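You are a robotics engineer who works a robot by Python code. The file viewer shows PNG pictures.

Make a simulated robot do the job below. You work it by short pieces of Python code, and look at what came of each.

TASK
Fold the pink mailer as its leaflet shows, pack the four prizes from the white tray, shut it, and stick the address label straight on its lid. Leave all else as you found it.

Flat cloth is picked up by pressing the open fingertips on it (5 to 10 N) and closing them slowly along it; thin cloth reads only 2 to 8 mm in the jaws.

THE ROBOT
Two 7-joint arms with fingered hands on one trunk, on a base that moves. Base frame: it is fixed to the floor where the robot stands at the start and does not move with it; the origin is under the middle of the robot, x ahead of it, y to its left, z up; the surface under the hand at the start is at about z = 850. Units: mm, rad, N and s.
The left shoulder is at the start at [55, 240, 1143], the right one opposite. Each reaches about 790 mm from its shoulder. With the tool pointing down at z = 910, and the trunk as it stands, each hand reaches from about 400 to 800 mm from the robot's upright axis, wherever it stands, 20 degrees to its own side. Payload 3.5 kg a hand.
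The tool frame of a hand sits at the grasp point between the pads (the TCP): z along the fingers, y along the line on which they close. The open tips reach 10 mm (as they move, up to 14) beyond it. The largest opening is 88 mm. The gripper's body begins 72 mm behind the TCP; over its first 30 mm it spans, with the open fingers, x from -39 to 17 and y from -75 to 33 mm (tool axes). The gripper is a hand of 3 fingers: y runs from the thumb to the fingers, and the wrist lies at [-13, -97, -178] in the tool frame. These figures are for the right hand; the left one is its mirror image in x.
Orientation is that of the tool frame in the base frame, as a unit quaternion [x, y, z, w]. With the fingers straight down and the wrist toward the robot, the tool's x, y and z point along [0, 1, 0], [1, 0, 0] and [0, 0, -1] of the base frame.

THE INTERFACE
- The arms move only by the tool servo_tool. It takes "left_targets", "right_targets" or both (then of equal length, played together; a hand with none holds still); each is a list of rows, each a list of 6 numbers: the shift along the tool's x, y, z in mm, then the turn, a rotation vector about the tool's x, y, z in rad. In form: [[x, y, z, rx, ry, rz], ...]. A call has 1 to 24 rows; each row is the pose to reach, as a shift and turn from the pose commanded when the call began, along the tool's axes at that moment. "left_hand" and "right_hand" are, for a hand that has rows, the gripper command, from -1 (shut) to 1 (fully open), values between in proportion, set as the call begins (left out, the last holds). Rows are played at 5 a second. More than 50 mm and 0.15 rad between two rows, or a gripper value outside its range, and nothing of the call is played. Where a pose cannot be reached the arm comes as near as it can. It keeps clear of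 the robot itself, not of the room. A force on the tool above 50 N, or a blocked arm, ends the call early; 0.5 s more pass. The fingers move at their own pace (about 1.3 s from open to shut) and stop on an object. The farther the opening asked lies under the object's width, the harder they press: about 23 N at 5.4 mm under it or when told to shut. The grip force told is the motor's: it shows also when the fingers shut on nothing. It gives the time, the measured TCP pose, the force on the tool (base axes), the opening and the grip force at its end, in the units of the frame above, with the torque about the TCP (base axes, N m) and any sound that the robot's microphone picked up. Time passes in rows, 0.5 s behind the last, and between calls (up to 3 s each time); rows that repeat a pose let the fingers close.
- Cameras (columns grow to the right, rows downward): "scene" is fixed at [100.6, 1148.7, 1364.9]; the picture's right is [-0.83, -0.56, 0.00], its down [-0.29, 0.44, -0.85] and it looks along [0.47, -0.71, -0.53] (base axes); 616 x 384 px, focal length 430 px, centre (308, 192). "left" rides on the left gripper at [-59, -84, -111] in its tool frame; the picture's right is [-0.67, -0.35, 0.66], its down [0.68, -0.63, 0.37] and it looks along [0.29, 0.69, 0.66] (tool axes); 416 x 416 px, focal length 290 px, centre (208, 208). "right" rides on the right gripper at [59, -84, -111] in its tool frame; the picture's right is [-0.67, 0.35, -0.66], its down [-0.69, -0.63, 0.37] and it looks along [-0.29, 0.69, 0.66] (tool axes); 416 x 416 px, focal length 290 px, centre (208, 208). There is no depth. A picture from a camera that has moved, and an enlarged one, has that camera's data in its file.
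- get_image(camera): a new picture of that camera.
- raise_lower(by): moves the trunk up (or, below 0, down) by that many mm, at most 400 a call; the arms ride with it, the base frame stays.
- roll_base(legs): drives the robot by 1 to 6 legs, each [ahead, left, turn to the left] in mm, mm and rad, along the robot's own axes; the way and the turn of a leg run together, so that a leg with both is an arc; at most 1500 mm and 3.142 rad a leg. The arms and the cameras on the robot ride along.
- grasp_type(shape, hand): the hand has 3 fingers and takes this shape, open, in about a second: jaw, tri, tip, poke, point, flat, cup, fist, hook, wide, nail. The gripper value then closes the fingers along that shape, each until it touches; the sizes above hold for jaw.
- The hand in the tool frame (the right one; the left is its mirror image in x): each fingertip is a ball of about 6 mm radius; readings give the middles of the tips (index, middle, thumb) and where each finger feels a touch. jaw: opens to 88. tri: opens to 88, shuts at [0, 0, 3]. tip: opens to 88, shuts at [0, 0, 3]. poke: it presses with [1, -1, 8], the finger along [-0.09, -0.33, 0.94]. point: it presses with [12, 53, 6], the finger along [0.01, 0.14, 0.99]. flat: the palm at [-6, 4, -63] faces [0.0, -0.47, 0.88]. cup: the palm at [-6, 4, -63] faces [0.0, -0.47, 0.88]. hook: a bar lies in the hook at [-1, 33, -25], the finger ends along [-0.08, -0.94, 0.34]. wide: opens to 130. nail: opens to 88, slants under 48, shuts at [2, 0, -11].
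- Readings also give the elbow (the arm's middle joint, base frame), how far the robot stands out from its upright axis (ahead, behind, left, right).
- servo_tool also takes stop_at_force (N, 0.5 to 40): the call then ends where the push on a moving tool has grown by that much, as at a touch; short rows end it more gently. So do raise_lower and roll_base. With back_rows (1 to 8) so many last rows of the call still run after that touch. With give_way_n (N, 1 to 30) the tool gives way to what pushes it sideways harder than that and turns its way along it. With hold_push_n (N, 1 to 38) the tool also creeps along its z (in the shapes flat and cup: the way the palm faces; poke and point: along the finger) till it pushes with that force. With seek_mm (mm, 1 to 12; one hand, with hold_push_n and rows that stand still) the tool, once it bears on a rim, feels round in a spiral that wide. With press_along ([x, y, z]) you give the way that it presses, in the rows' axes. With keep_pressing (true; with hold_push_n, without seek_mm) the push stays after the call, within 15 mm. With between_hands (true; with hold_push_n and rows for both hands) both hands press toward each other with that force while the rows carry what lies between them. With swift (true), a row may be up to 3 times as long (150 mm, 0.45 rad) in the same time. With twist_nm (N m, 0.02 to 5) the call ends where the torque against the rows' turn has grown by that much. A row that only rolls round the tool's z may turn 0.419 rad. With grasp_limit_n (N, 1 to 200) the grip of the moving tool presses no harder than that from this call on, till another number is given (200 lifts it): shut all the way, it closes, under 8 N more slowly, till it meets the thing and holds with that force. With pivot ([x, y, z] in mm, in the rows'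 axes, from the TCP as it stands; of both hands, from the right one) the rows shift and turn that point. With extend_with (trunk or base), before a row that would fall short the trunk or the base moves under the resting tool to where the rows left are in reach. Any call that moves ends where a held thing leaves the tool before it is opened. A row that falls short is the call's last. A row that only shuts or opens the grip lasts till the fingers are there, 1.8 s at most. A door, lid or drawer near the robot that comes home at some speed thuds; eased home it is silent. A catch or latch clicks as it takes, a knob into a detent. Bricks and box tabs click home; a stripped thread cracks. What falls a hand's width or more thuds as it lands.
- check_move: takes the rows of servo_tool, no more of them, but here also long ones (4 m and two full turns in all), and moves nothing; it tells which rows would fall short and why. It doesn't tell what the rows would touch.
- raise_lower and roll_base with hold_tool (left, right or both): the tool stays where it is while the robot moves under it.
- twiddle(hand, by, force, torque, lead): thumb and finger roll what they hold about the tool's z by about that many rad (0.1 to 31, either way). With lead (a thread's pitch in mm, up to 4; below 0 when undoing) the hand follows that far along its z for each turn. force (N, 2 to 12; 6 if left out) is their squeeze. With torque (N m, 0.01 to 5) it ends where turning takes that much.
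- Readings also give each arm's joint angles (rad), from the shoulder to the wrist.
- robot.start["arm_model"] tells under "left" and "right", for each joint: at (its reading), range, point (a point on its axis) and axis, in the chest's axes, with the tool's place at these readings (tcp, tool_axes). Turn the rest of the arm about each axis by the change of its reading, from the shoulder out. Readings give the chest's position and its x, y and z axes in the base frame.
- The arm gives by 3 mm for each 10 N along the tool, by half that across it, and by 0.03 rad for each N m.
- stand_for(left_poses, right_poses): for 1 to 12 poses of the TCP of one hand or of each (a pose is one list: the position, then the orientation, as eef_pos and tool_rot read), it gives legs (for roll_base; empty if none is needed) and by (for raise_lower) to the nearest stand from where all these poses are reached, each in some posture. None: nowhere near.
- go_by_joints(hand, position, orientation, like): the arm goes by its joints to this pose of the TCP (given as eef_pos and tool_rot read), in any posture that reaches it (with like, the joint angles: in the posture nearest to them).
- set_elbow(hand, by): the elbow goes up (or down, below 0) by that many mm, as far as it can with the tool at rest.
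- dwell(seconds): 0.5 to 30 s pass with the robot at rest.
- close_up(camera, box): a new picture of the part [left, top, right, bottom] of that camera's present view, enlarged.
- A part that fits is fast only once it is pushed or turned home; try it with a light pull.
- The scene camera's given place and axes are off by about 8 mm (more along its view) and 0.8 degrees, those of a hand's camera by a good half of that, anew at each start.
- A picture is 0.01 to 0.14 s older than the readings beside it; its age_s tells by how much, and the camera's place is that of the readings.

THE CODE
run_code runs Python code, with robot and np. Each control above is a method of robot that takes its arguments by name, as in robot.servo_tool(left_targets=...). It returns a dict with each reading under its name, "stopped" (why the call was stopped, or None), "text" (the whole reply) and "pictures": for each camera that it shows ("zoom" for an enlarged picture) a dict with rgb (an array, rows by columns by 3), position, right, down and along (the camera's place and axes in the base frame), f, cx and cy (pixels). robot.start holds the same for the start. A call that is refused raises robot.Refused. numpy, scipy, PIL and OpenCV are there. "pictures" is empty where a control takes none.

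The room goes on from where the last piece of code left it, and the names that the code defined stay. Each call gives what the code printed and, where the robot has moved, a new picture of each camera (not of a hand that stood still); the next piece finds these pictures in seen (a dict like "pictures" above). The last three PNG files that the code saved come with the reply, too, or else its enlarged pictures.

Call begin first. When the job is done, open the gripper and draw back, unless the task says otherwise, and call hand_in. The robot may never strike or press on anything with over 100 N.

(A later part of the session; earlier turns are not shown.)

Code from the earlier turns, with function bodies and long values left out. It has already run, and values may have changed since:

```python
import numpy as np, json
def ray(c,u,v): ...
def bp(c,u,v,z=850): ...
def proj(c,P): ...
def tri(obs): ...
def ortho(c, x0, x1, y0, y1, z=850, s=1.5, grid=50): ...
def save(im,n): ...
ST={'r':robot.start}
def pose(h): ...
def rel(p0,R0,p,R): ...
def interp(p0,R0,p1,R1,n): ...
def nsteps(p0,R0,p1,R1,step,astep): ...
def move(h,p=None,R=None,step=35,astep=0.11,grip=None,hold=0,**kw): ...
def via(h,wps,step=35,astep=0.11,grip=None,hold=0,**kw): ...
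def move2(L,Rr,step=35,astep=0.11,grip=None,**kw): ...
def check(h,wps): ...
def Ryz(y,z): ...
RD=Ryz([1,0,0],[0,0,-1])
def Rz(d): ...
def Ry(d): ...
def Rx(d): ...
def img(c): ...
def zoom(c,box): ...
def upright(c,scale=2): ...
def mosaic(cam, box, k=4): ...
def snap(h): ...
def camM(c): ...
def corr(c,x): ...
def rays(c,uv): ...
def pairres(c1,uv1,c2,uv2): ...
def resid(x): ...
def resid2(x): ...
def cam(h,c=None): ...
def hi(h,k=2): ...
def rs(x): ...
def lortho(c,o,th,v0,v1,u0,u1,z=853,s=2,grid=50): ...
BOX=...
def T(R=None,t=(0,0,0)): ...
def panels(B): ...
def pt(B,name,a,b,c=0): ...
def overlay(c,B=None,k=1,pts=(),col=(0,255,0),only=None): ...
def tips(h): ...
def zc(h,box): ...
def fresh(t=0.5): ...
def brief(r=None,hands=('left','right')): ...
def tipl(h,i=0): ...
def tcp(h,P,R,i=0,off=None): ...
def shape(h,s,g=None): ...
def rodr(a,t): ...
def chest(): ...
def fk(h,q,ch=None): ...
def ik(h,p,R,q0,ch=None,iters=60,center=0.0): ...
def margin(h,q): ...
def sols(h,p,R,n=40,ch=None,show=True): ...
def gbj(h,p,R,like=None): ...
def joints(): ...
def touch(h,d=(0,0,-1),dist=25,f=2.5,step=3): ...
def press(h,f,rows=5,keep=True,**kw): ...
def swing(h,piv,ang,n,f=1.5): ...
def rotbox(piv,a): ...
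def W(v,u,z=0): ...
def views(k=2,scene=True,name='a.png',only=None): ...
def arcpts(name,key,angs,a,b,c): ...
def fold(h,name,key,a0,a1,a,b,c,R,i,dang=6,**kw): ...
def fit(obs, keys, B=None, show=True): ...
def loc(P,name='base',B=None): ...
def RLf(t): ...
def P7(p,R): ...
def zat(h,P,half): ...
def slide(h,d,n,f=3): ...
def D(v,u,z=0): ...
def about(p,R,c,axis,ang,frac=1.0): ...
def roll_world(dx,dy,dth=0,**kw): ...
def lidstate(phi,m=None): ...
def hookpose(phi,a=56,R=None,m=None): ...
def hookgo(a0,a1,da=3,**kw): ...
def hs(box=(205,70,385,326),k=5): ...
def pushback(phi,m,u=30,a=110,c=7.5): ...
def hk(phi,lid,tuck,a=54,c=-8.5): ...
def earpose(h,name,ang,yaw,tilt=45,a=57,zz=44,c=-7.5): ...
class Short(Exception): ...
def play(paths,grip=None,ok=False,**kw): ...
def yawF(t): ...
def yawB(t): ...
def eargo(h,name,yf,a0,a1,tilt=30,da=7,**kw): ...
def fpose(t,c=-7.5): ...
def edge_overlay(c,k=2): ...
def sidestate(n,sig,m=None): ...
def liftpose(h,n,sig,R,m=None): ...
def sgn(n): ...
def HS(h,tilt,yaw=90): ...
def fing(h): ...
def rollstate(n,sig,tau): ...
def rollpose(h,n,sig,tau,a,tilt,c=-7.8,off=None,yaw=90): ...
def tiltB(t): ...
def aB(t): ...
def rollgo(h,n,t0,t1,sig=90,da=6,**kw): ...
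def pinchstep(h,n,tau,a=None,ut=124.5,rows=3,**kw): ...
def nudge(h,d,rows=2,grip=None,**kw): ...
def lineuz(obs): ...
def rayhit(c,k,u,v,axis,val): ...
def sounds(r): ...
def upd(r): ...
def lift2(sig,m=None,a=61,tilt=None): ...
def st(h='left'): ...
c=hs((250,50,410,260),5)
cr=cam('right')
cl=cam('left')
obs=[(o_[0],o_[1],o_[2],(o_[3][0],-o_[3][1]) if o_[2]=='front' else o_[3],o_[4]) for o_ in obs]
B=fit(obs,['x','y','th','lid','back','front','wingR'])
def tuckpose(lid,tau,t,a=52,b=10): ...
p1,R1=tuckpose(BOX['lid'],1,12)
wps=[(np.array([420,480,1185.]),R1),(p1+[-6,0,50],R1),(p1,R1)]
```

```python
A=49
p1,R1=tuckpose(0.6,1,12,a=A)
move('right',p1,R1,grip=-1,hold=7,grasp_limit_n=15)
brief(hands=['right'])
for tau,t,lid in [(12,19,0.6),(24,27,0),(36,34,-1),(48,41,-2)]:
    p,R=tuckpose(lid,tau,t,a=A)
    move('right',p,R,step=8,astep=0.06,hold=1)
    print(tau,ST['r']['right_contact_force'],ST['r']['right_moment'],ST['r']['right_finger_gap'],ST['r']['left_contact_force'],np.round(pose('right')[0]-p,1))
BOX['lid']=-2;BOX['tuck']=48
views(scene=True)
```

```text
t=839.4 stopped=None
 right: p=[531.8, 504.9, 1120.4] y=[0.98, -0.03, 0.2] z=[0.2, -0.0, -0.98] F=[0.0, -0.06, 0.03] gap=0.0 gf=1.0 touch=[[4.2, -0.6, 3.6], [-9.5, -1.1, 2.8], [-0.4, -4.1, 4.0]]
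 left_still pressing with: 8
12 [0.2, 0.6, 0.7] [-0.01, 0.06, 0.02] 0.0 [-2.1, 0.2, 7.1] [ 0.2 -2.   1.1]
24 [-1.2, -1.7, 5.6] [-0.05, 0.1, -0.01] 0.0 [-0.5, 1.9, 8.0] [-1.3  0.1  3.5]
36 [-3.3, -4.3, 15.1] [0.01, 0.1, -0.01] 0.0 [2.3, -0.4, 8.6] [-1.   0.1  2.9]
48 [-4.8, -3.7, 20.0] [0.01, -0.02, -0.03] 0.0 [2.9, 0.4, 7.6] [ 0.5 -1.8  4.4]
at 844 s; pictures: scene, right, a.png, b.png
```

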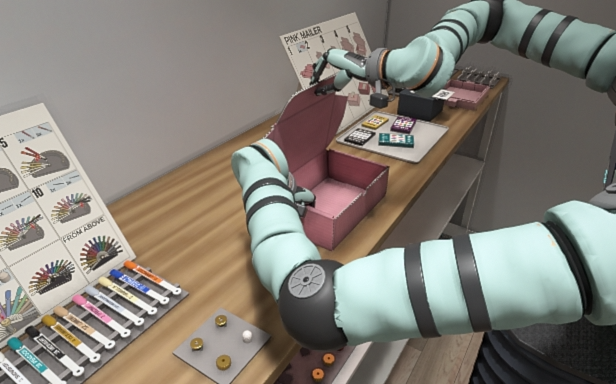

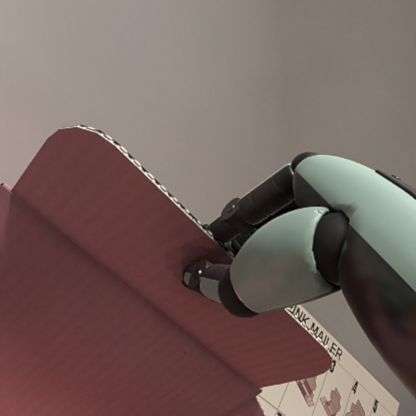

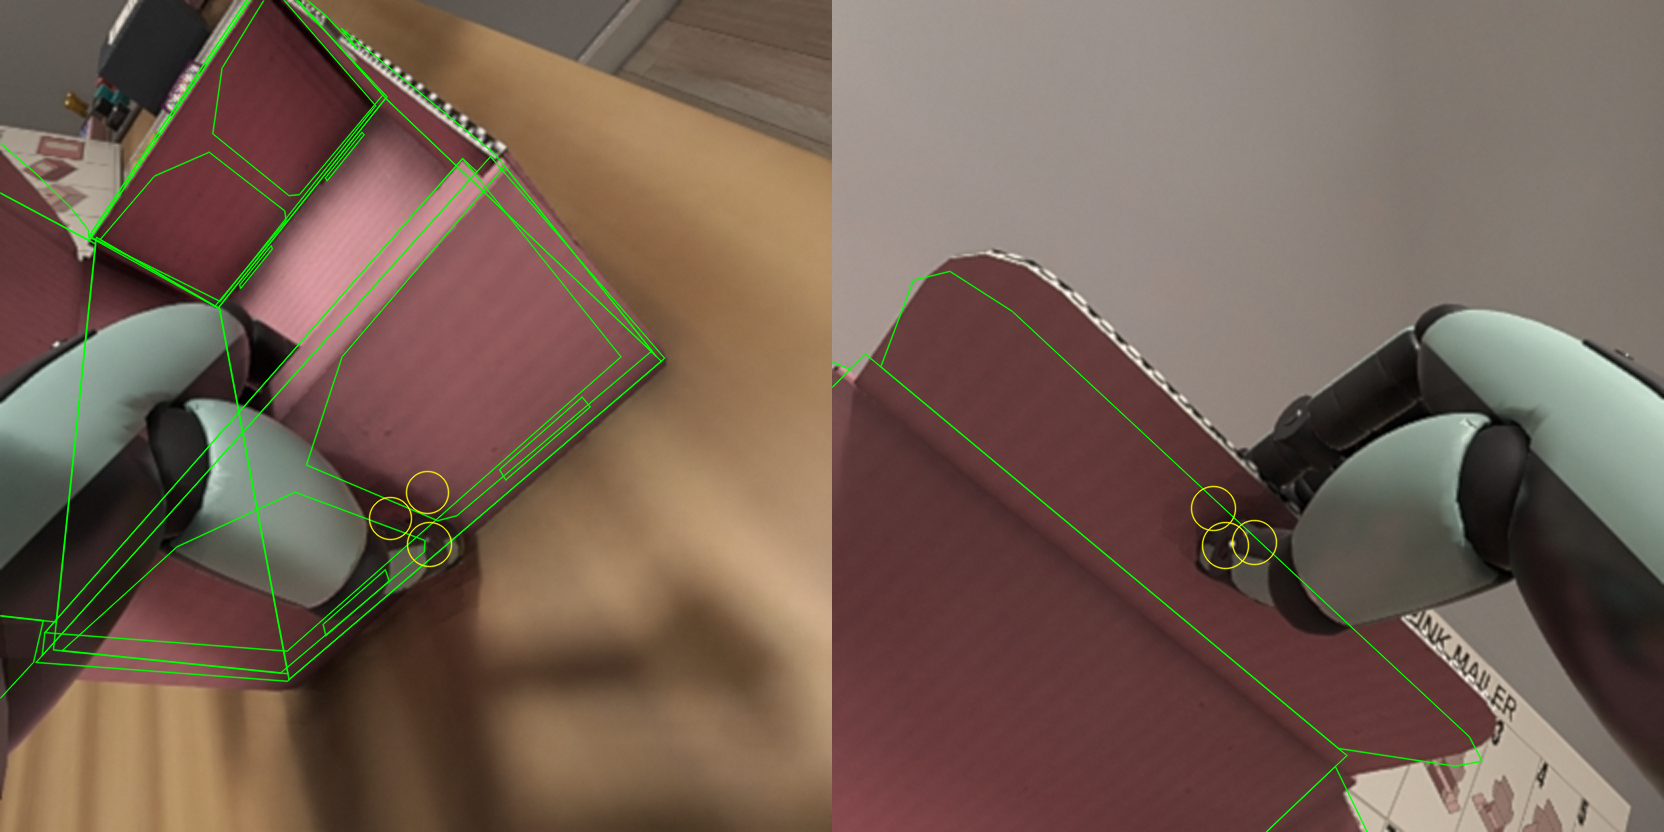

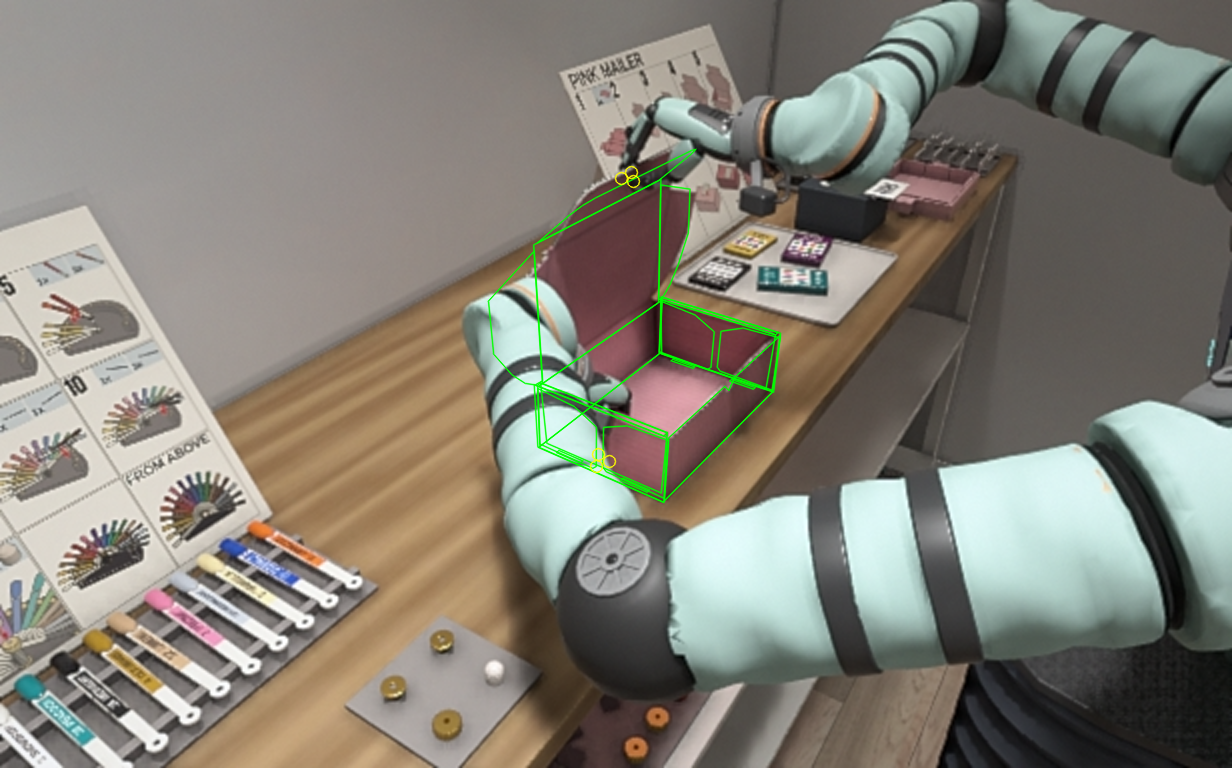

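```python
c=hs((250,50,410,260),5)
save(np.hstack([c['rgb'],overlay(c)]),'b.png')
cr=hi('right')
save(cr['rgb'],'a.png')
brief()
print(ST['r']['right_fingertips'],ST['r']['right_touch'])
```

```text
t=843.7 stopped=None
 left: p=[466.8, 610.9, 865.8] y=[0.0, -1.0, -0.01] z=[0.0, 0.01, -1.0] F=[2.9, 0.4, 7.6] gap=10.5 gf=22.7 touch=[[-3.5, 4.8, 1.4], [8.9, 6.0, 1.4], [0.5, -4.2, 1.5]]
 right: p=[503.9, 505.3, 1108.8] y=[0.75, -0.02, 0.67] z=[0.66, -0.02, -0.75] F=[-4.8, -3.7, 20.0] gap=0.0 gf=14.5 touch=[[5.3, 1.6, 3.6], [-10.8, 2.2, 1.6], [-1.1, -1.0, 2.8]]
 left_still pressing with: 8
[[4.6, 4.1, 4.1], [-10.3, 4.5, 3.2], [-1.6, -4.5, 0.5]] [[5.3, 1.6, 3.6], [-10.8, 2.2, 1.6], [-1.1, -1.0, 2.8]]
at 844 s; pictures: b.png, a.png
```

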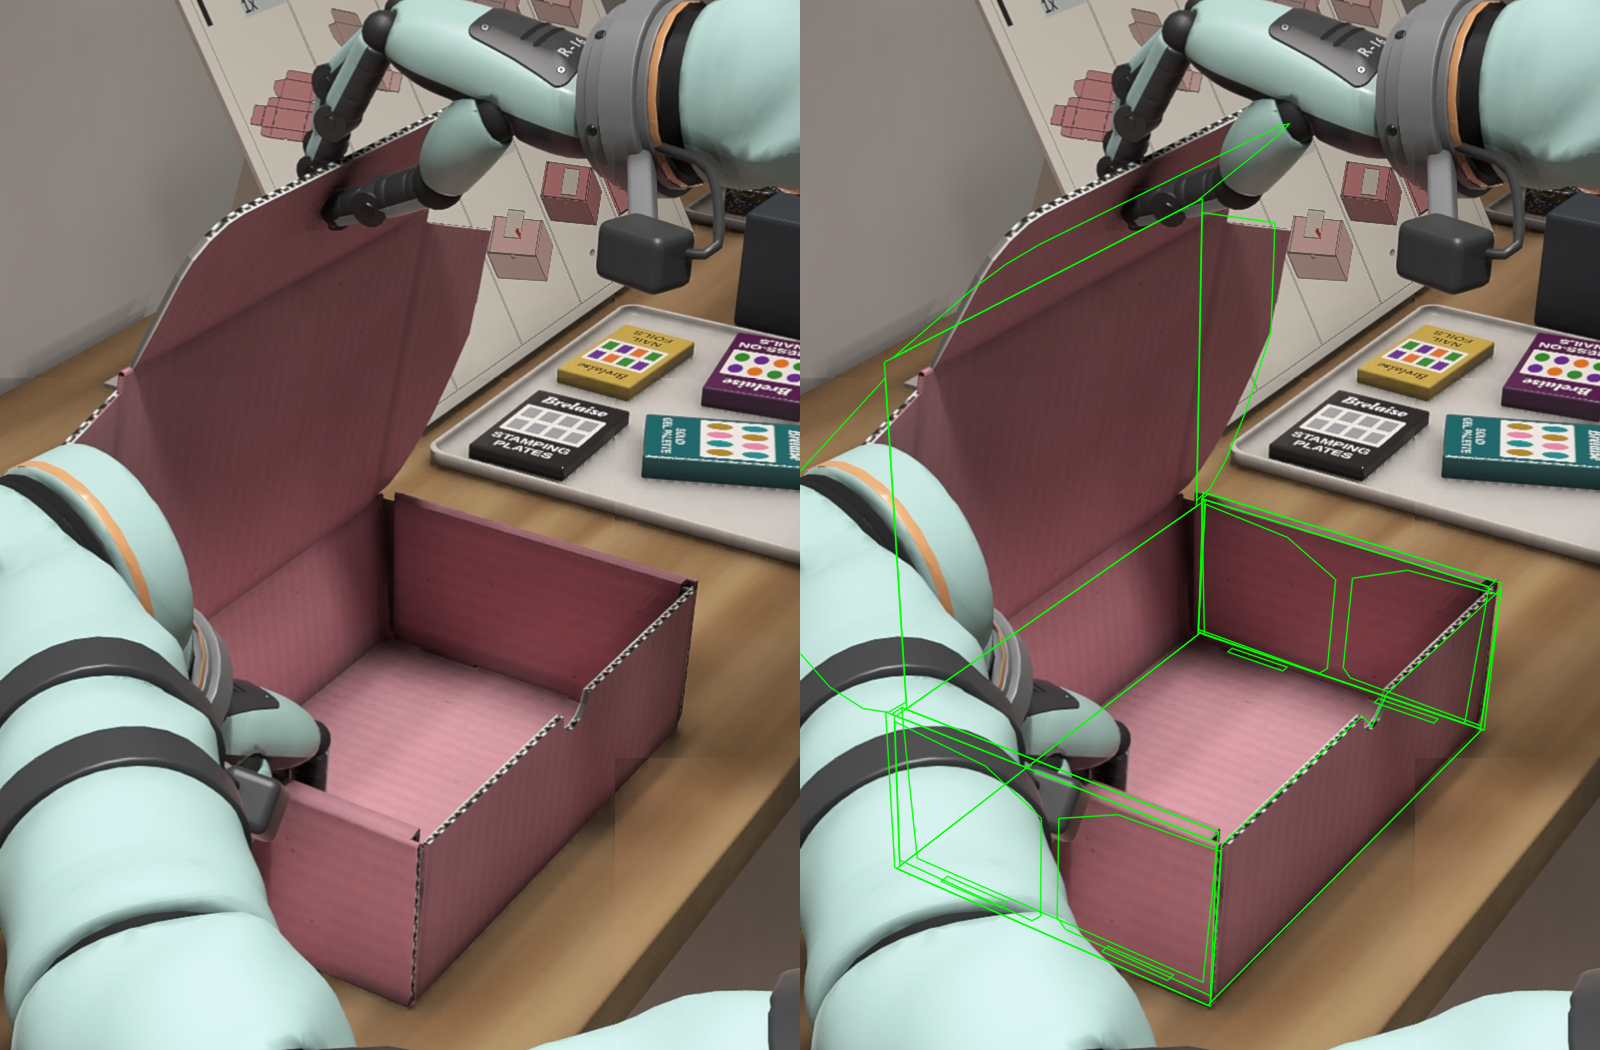

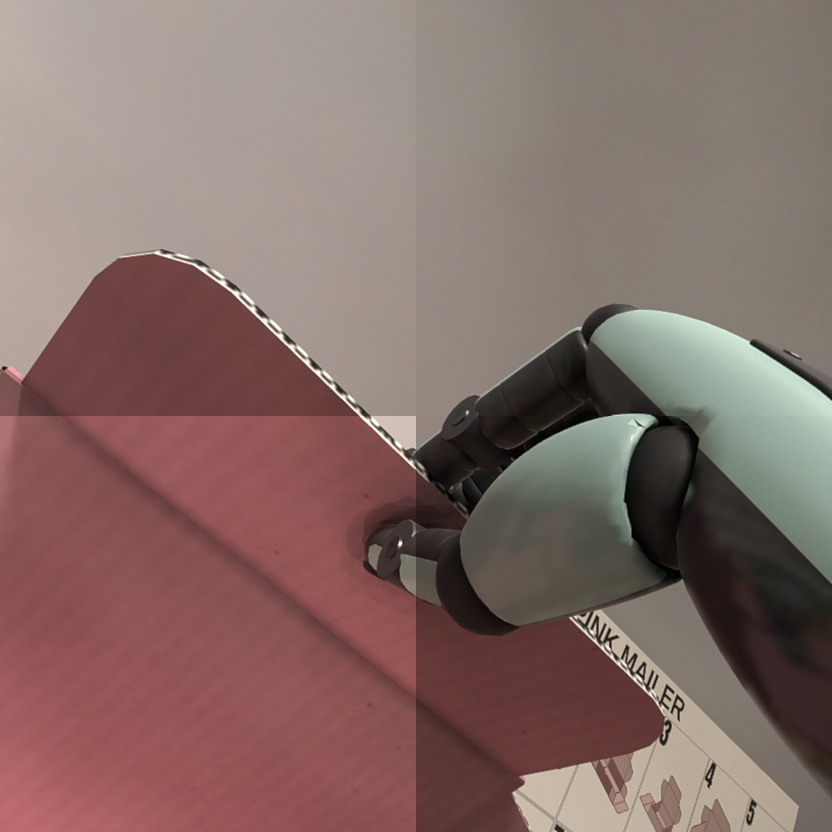

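```python
obs=[(c,1,'base',(-74,114.5),(410,1003)),(c,1,'base',(-74,-114.5),(680,730)),(c,1,'front',(73,112.5),(692,590)),(c,1,'front',(73,-112.5),(421,846)),
(c,1,'tuck',(0,-100),(426,212)),(c,1,'tuck',(0,100),(134,372)),(c,1,'wingR',(63,115),(489,231)),(c,1,'wingR',(63,63),(470,333)),(c,1,'back',(72,-112.5),(390,499)),
(cr,1,'tuck',(0,100),(22,382)),(cr,1,'tuck',(0,-100),(520,772)),(cr,1,'tuck',(50,100),(97,275)),(cr,1,'tuck',(50,-100),(620,755)),(c,1,'tuck',(50,100),(190,262))]
for o_ in obs: print(o_[2],o_[3],np.round(np.array(proj(o_[0],pt(BOX,o_[2],*o_[3])))*o_[1]),o_[4])
B=fit(obs,['x','y','th','lid','back','tuck'])
BOX.update(B)
P=pose('right')[0]+pose('right')[1].apply([0,0,3])
print(loc(P,'tuck'))
```

```text
base (-74, 114.5) [ 408. 1005.] (410, 1003)
base (-74, -114.5) [682. 729.] (680, 730)
front (73, 112.5) [701. 589.] (692, 590)
front (73, -112.5) [422. 845.] (421, 846)
tuck (0, -100) [396. 202.] (426, 212)
tuck (0, 100) [ 93. 358.] (134, 372)
wingR (63, 115) [475. 223.] (489, 231)
wingR (63, 63) [471. 332.] (470, 333)
back (72, -112.5) [405. 500.] (390, 499)
tuck (0, 100) [ 49. 367.] (22, 382)
tuck (0, -100) [506. 748.] (520, 772)
tuck (50, 100) [ 81. 280.] (97, 275)
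tuck (50, -100) [623. 766.] (620, 755)
tuck (50, 100) [173. 289.] (190, 262)
{'x': np.float64(467.4), 'y': np.float64(497.3), 'th': np.float64(-0.9), 'lid': np.float64(10.8), 'back': np.float64(86.9), 'tuck': np.float64(23.7)} res [-0.  -0.1 -1.  -1.9  2.  -2.   1.1 -1.3 -1.5 -0.3 -2.1 -0.2  0.5 -1.1  0.6  0.2 -0.1 -1.4 -1.1 -0.7 -1.7  2.8  0.3 -3.8  7.8  0.6 -1.8  2.9]
[44.6  8.5 -3.6]
at 844 s; pictures: none, as the robot has not moved
```

```python
A=45
BOX['back']=88
for tau,t,lid in [(40,41,0),(48,42,-3),(56,45,-6),(64,49,-9)]:
    p,R=tuckpose(lid,tau,t,a=A,b=8.5)
    move('right',p,R,step=6,astep=0.06,hold=1)
    F=ST['r']['right_contact_force']
    print(tau,F,ST['r']['right_moment'],ST['r']['right_finger_gap'],ST['r']['left_contact_force'],np.round(p,1),np.round(pose('right')[0]-p,1))
    BOX['lid']=lid;BOX['tuck']=tau
    if F[2]>27 or abs(F[0])>7: break
c=hs((250,50,410,260),5)
save(np.hstack([c['rgb'],overlay(c)]),'b.png')
views(scene=False)
```

```text
40 [-2.0, -4.5, 9.8] [0.0, -0.05, -0.02] 0.0 [1.0, -0.2, 8.2] [ 520.3  505.  1106.3] [ 0.3  1.6 -5.4]
48 [-0.4, -2.9, 6.7] [0.0, -0.07, -0.02] 0.0 [-0.7, -0.6, 7.6] [ 524.7  504.9 1103.4] [-0.2  0.8 -0.8]
56 [-1.6, -1.6, 8.6] [0.04, -0.07, 0.0] 0.0 [1.6, -1.7, 9.0] [ 529.3  504.9 1099.7] [-0.5  0.5  1.3]
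64 [-1.0, 1.6, 8.7] [-0.02, -0.1, 0.01] 0.0 [-0.3, -1.9, 8.6] [ 534.   504.8 1095.3] [-0.1  2.  -1. ]
at 847 s; pictures: scene, right, b.png, a.png
```

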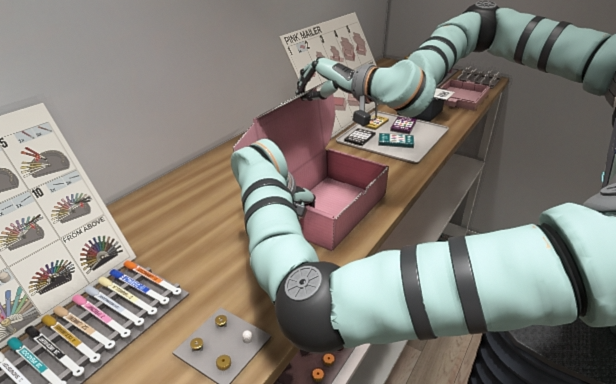

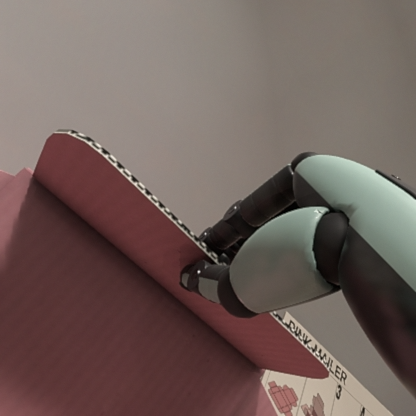

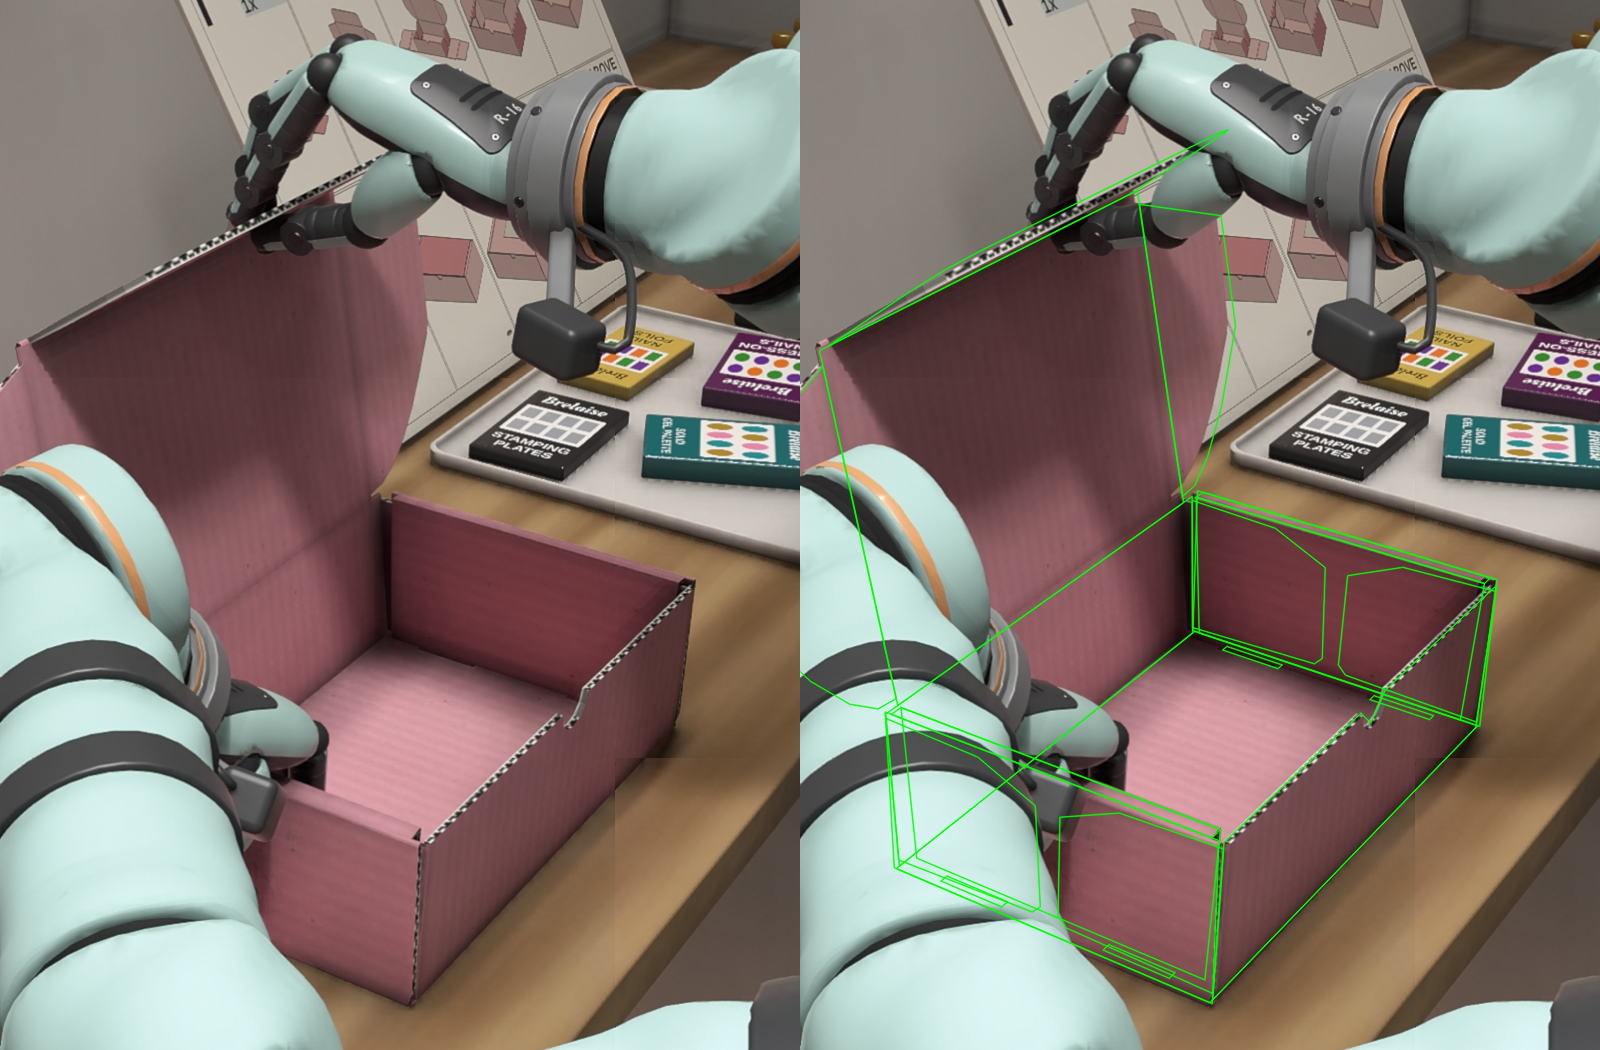

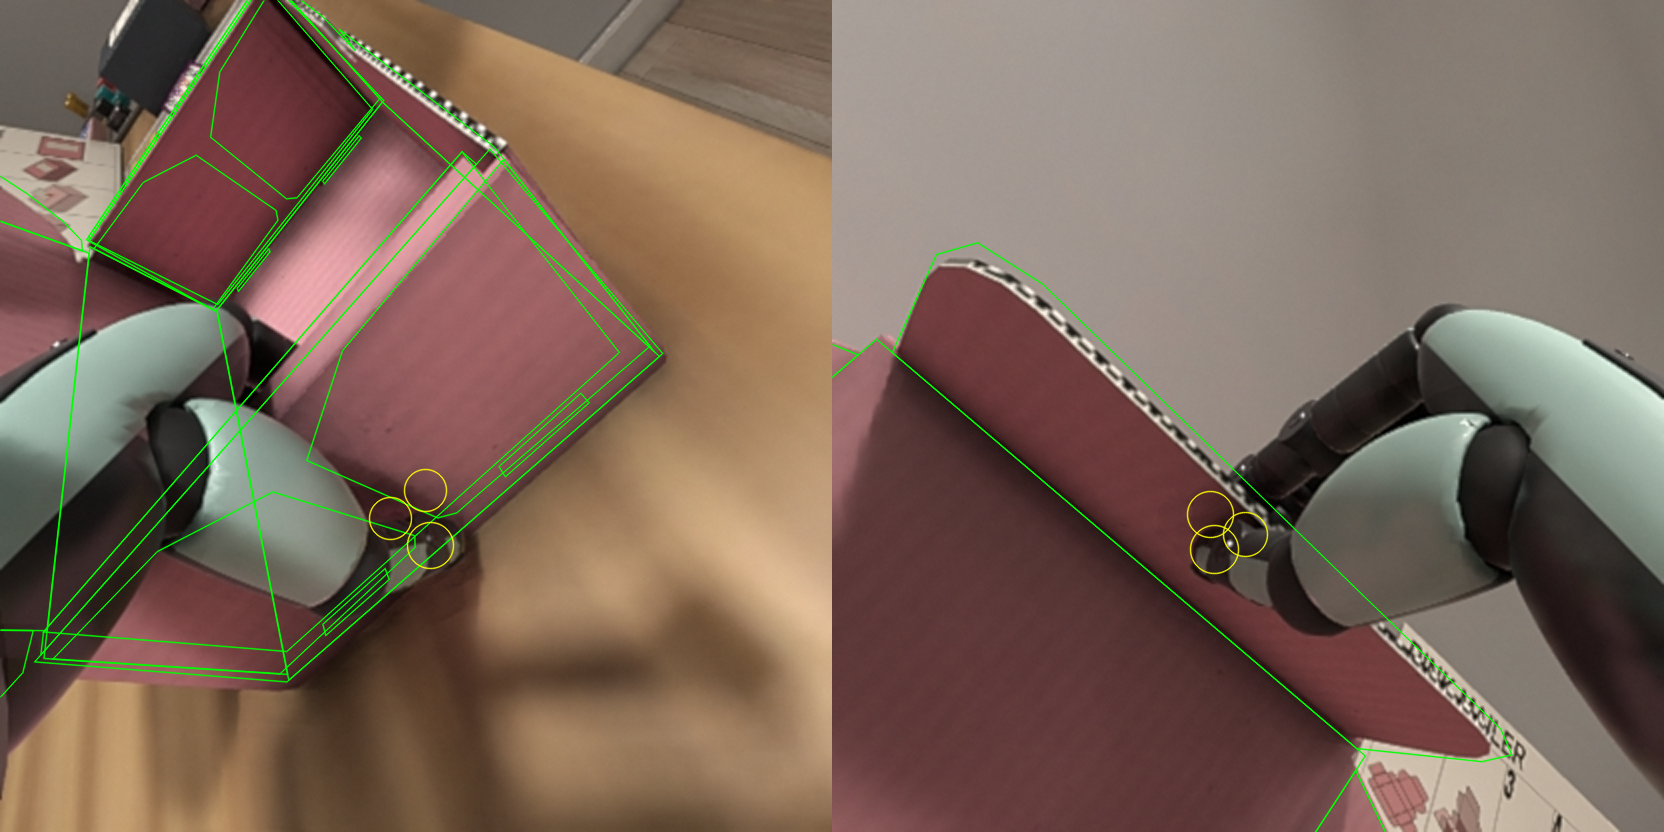

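```python
for tau,t,lid in [(73,54,-11),(82,59,-13),(91,64,-14),(100,69,-15)]:
    p,R=tuckpose(lid,tau,t,a=A,b=8.5)
    move('right',p,R,step=6,astep=0.06,hold=1)
    F=ST['r']['right_contact_force']
    print(tau,F,ST['r']['right_moment'],ST['r']['right_finger_gap'],ST['r']['left_contact_force'],np.round(p,1),np.round(pose('right')[0]-p,1))
    BOX['lid']=lid;BOX['tuck']=tau
    if F[2]>20 or abs(F[0])>6: break
c=hs((250,50,410,260),5)
save(np.hstack([c['rgb'],overlay(c)]),'b.png')
views(scene=False); joints()
```

```text
73 [-1.1, 5.7, 6.7] [0.0, -0.11, 0.02] 0.0 [0.0, -3.5, 7.1] [ 535.6  504.8 1089.6] [ 0.3  0.3 -0.1]
82 [-1.0, 6.5, 7.3] [-0.01, -0.1, 0.01] 0.0 [1.7, -3.5, 8.7] [ 537.8  504.7 1083.3] [-0.8  0.2 -1.5]
91 [-0.8, 6.3, 5.9] [0.0, -0.12, 0.04] 0.0 [0.4, -2.9, 8.9] [ 537.9  504.7 1076.5] [0.8 1.4 0.1]
100 [-1.0, 7.7, 7.5] [0.0, -0.15, 0.06] 0.0 [1.4, -4.1, 8.1] [ 538.8  504.7 1069.4] [ 0.1 -0.7  0.3]
left [1.115, 0.691, -0.862, 1.381, -1.93, 1.428, 1.861] elbow [254.9, 887.2, 1037.7]
right [1.587, 0.635, -1.604, 1.838, 0.29, -2.035, 2.578] elbow [301.8, 224.1, 1143.8]
at 850 s; pictures: scene, right, b.png, a.png
```

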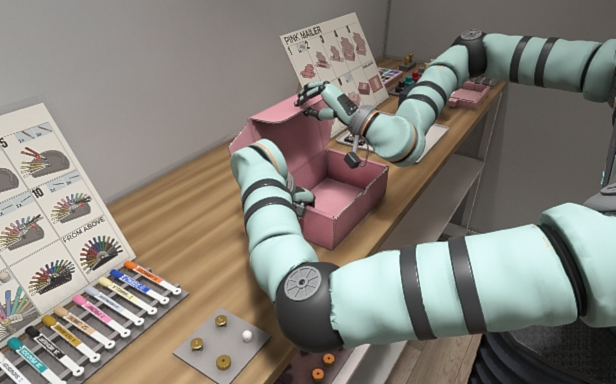

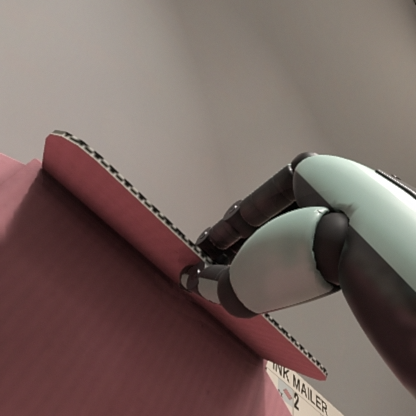

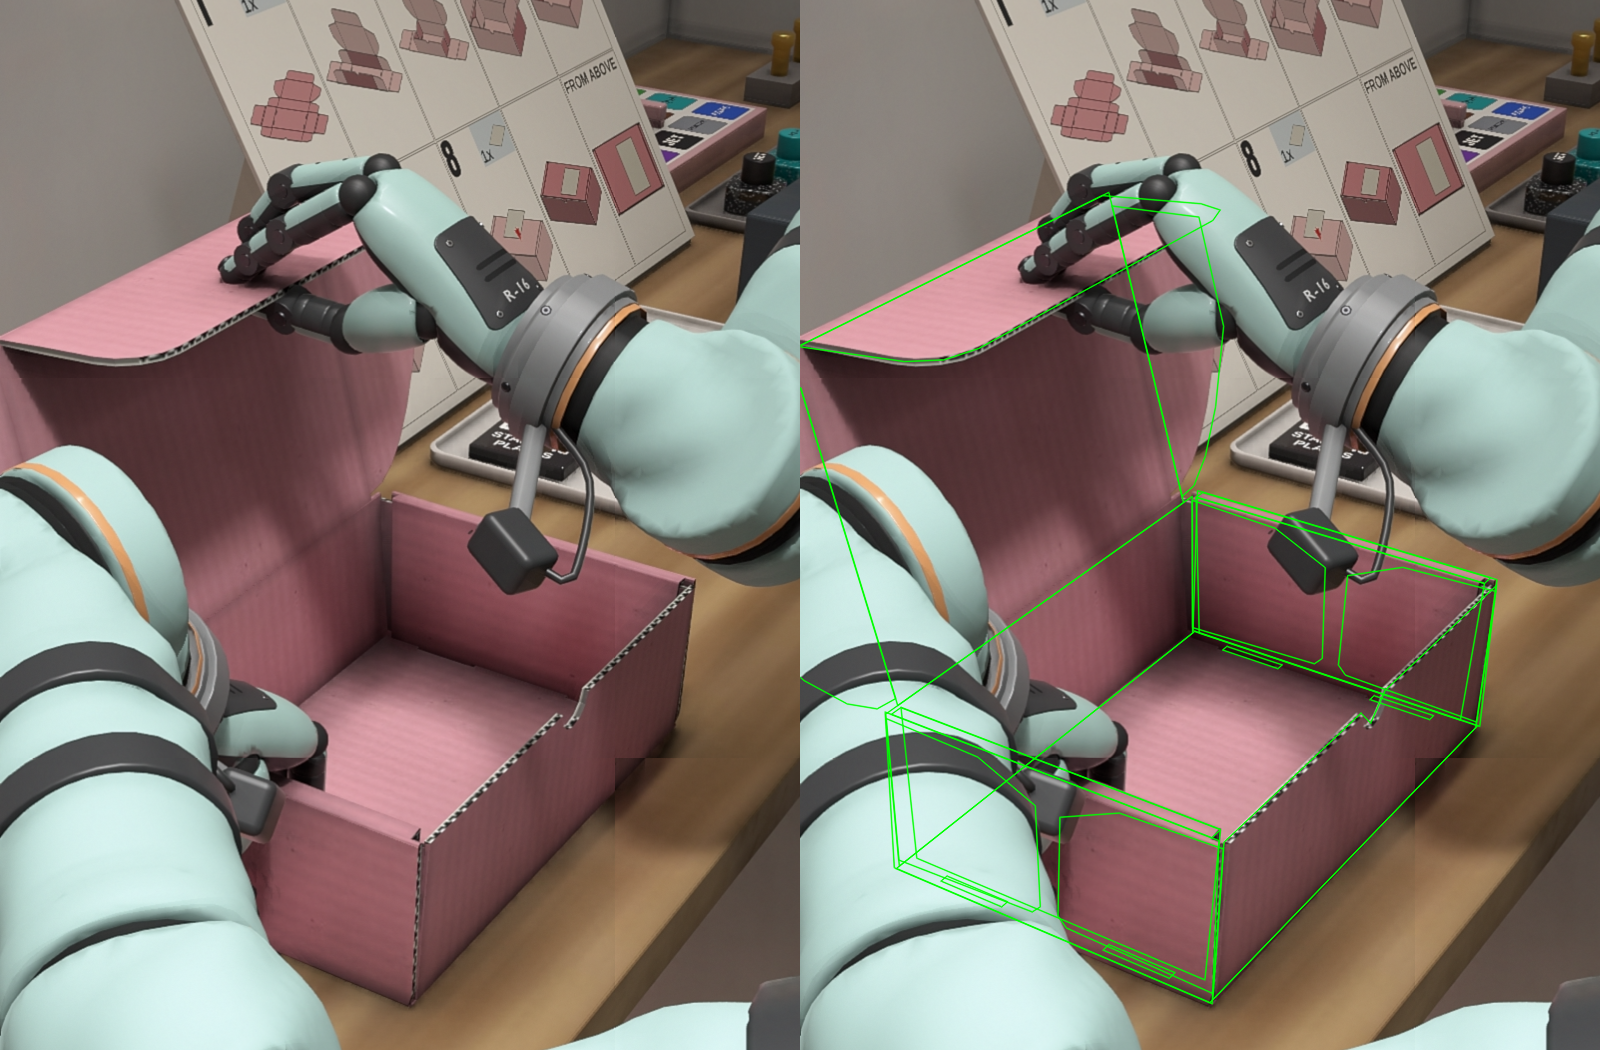

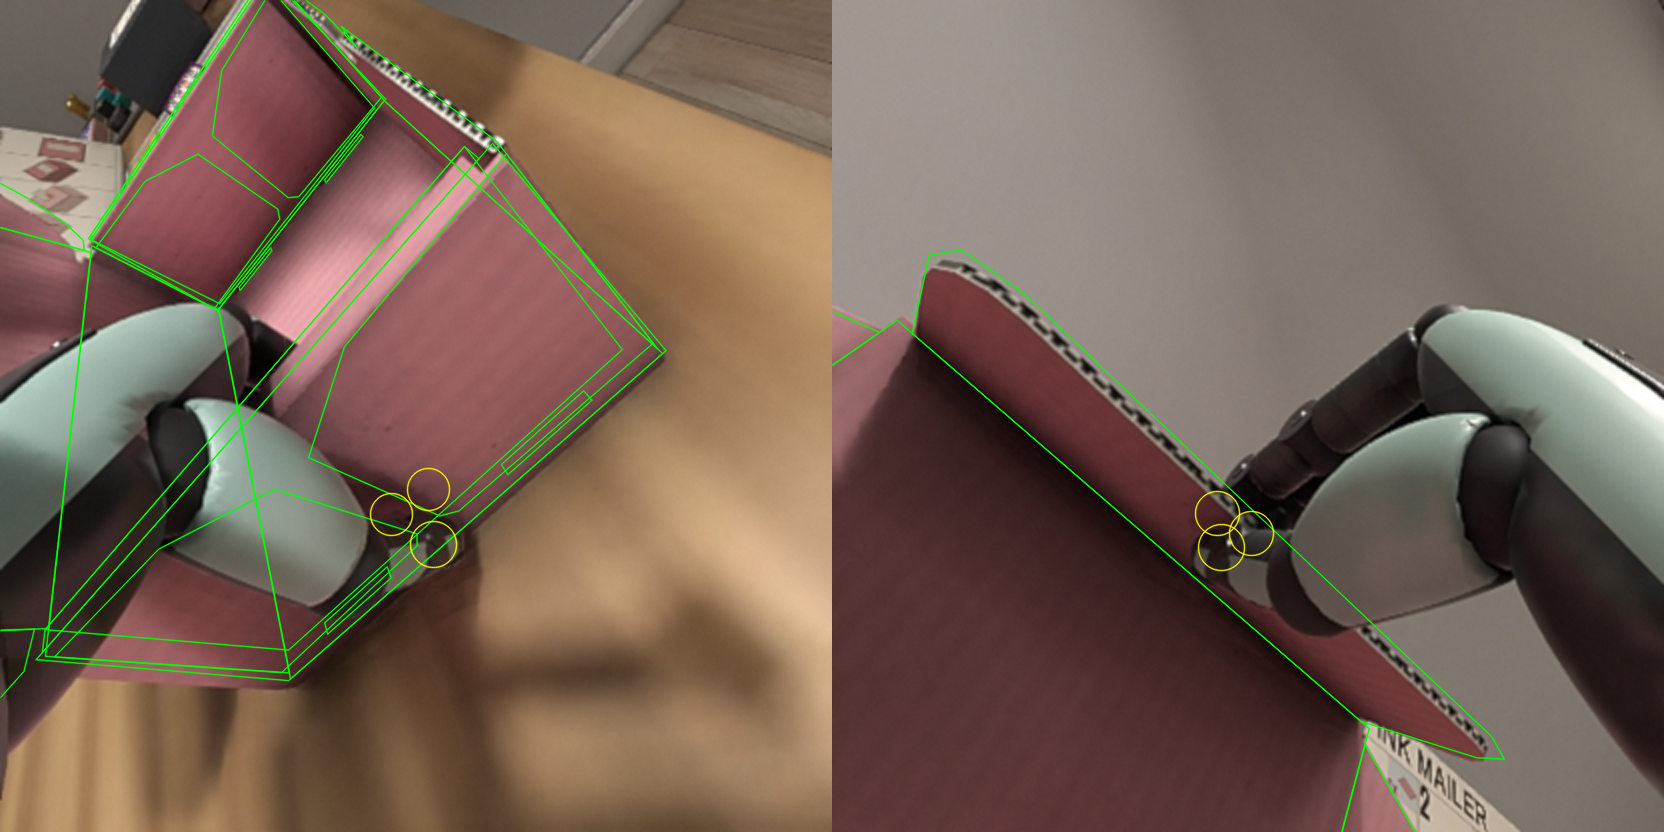

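```python
for tau,t,lid in [(100,69,-15),(92,66,-14),(84,62,-13),(76,58,-11),(68,54,-9)]:
    p,R=tuckpose(lid,tau,t,a=A,b=11)
    move('right',p,R,step=6,astep=0.06,hold=4)
    F=np.array(ST['r']['right_mean force']); M=np.array(ST['r']['right_moment'])
    BOX['lid']=lid;BOX['tuck']=tau
    pc=pt(BOX,'tuck',0,11); ph=pt(BOX,'lid',0,11); pp=pose('right')[0]
    print(tau,F,M,'tuck torque',round((np.cross((pp-pc)/1000,F)+M)[1],3),'lid torque',round((np.cross((pp-ph)/1000,F)+M)[1],3),np.round(pp-p,1))
    if F[2]<0.3: break
views(scene=True)
```

```text
100 [-0.2  1.6  6.9] [ 0.  -0.1 -0. ] tuck torque 0.185 lid torque -0.137 [ 1.3 -2.3 -1.3]
92 [-0.2 -2.   3.6] [ 0.1 -0.1 -0. ] tuck torque 0.089 lid torque -0.085 [-1.  -1.1 -0.6]
84 [-0.3 -1.8  3.5] [ 0.  -0.1 -0.1] tuck torque 0.038 lid torque -0.129 [ 0.7 -1.1 -1.5]
76 [ 0.2 -1.6  2.2] [ 0.  -0.1 -0. ] tuck torque 0.03 lid torque -0.017 [-0.9  2.6 -0.7]
68 [-0.2 -0.1  1.1] [ 0.  -0.1 -0. ] tuck torque -0.017 lid torque -0.08 [ 2.  -1.7  1.3]
at 857 s; pictures: scene, right, a.png, b.png
```

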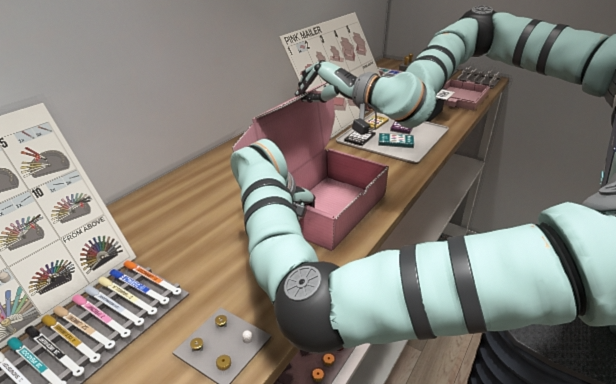

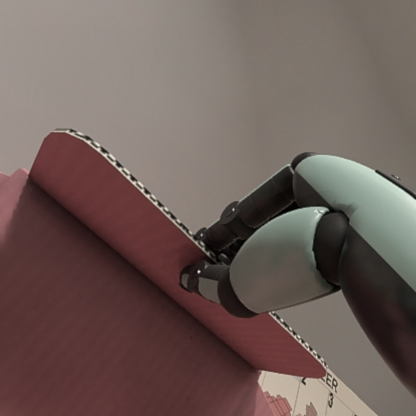

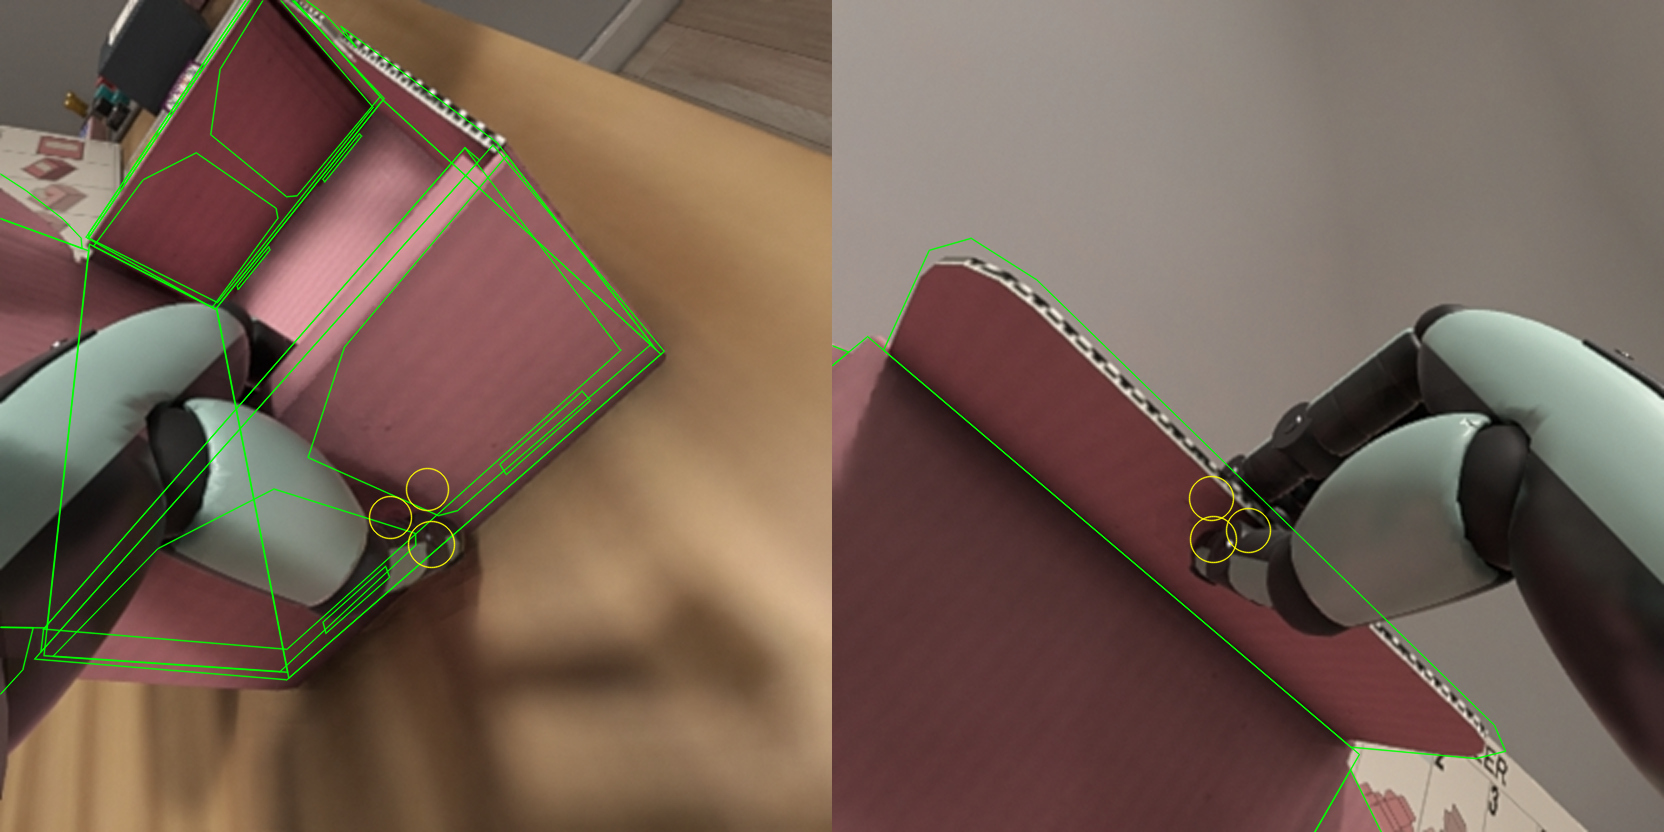

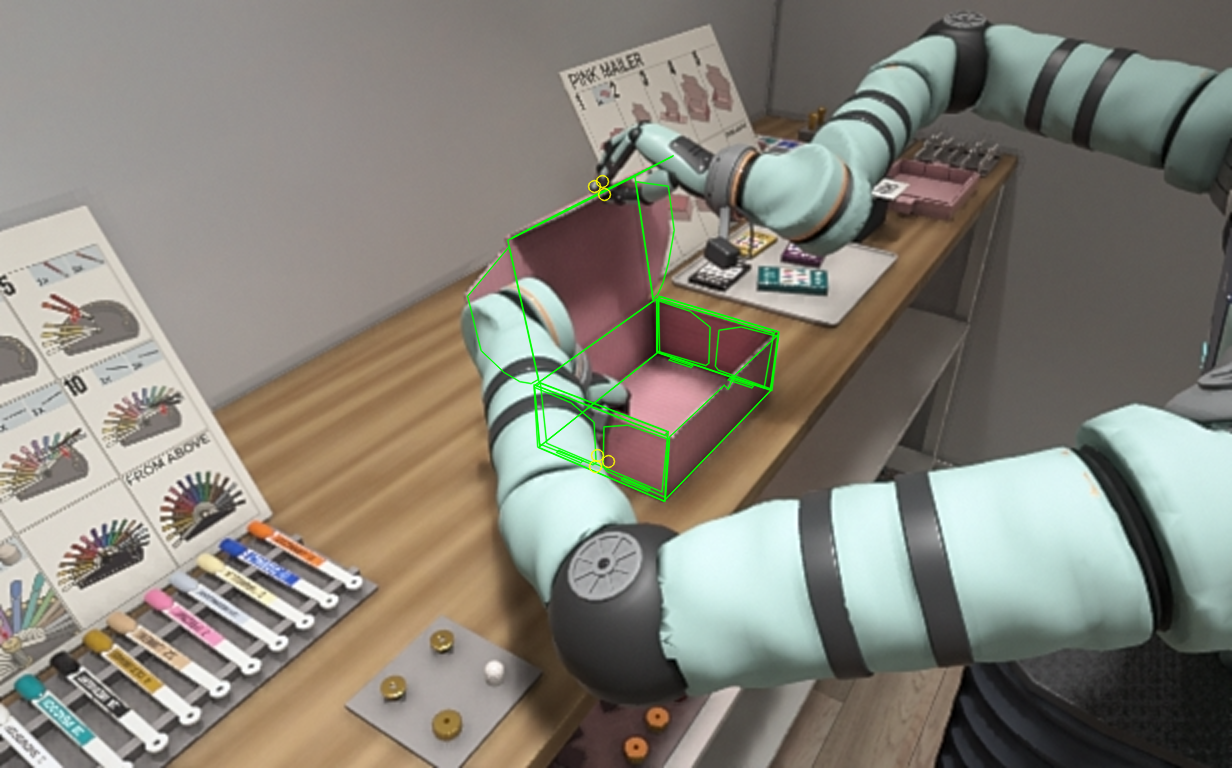

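```python
p,R=pose('right')
move('right',p,R,grip=36/44-1,hold=4,grasp_limit_n=200)
z=R.apply([0,0,1])
via('right',[(p-z*50,R),(p-z*50+[-75,-30,10],Ry(-35)*RD)],step=15,astep=0.08)
brief()
c=hs((250,50,410,260),5)
save(np.hstack([c['rgb'],overlay(c)]),'b.png')
views(scene=False); joints()
```

```text
t=861.6 stopped=None
 left: p=[467.4, 611.3, 865.3] y=[-0.0, -1.0, -0.01] z=[-0.0, 0.01, -1.0] F=[-1.9, -0.6, 8.0] gap=10.8 gf=23.1 touch=[[-3.5, 6.2, 2.5], [8.8, 6.3, 0.7], [0.5, -2.4, 1.2]]
 right: p=[418.4, 476.5, 1132.7] y=[0.82, -0.01, 0.57] z=[0.57, 0.0, -0.82] F=[-0.2, 0.4, 1.1] gap=35.9 gf=0.1 touch=None
 left_still pressing with: 8
left [1.117, 0.698, -0.86, 1.388, -1.929, 1.431, 1.864] elbow [253.2, 885.0, 1035.8]
right [1.744, 0.855, -1.166, 2.311, 1.407, -2.313, 2.508] elbow [284.7, 183.1, 1216.7]
at 862 s; pictures: scene, right, b.png, a.png
```

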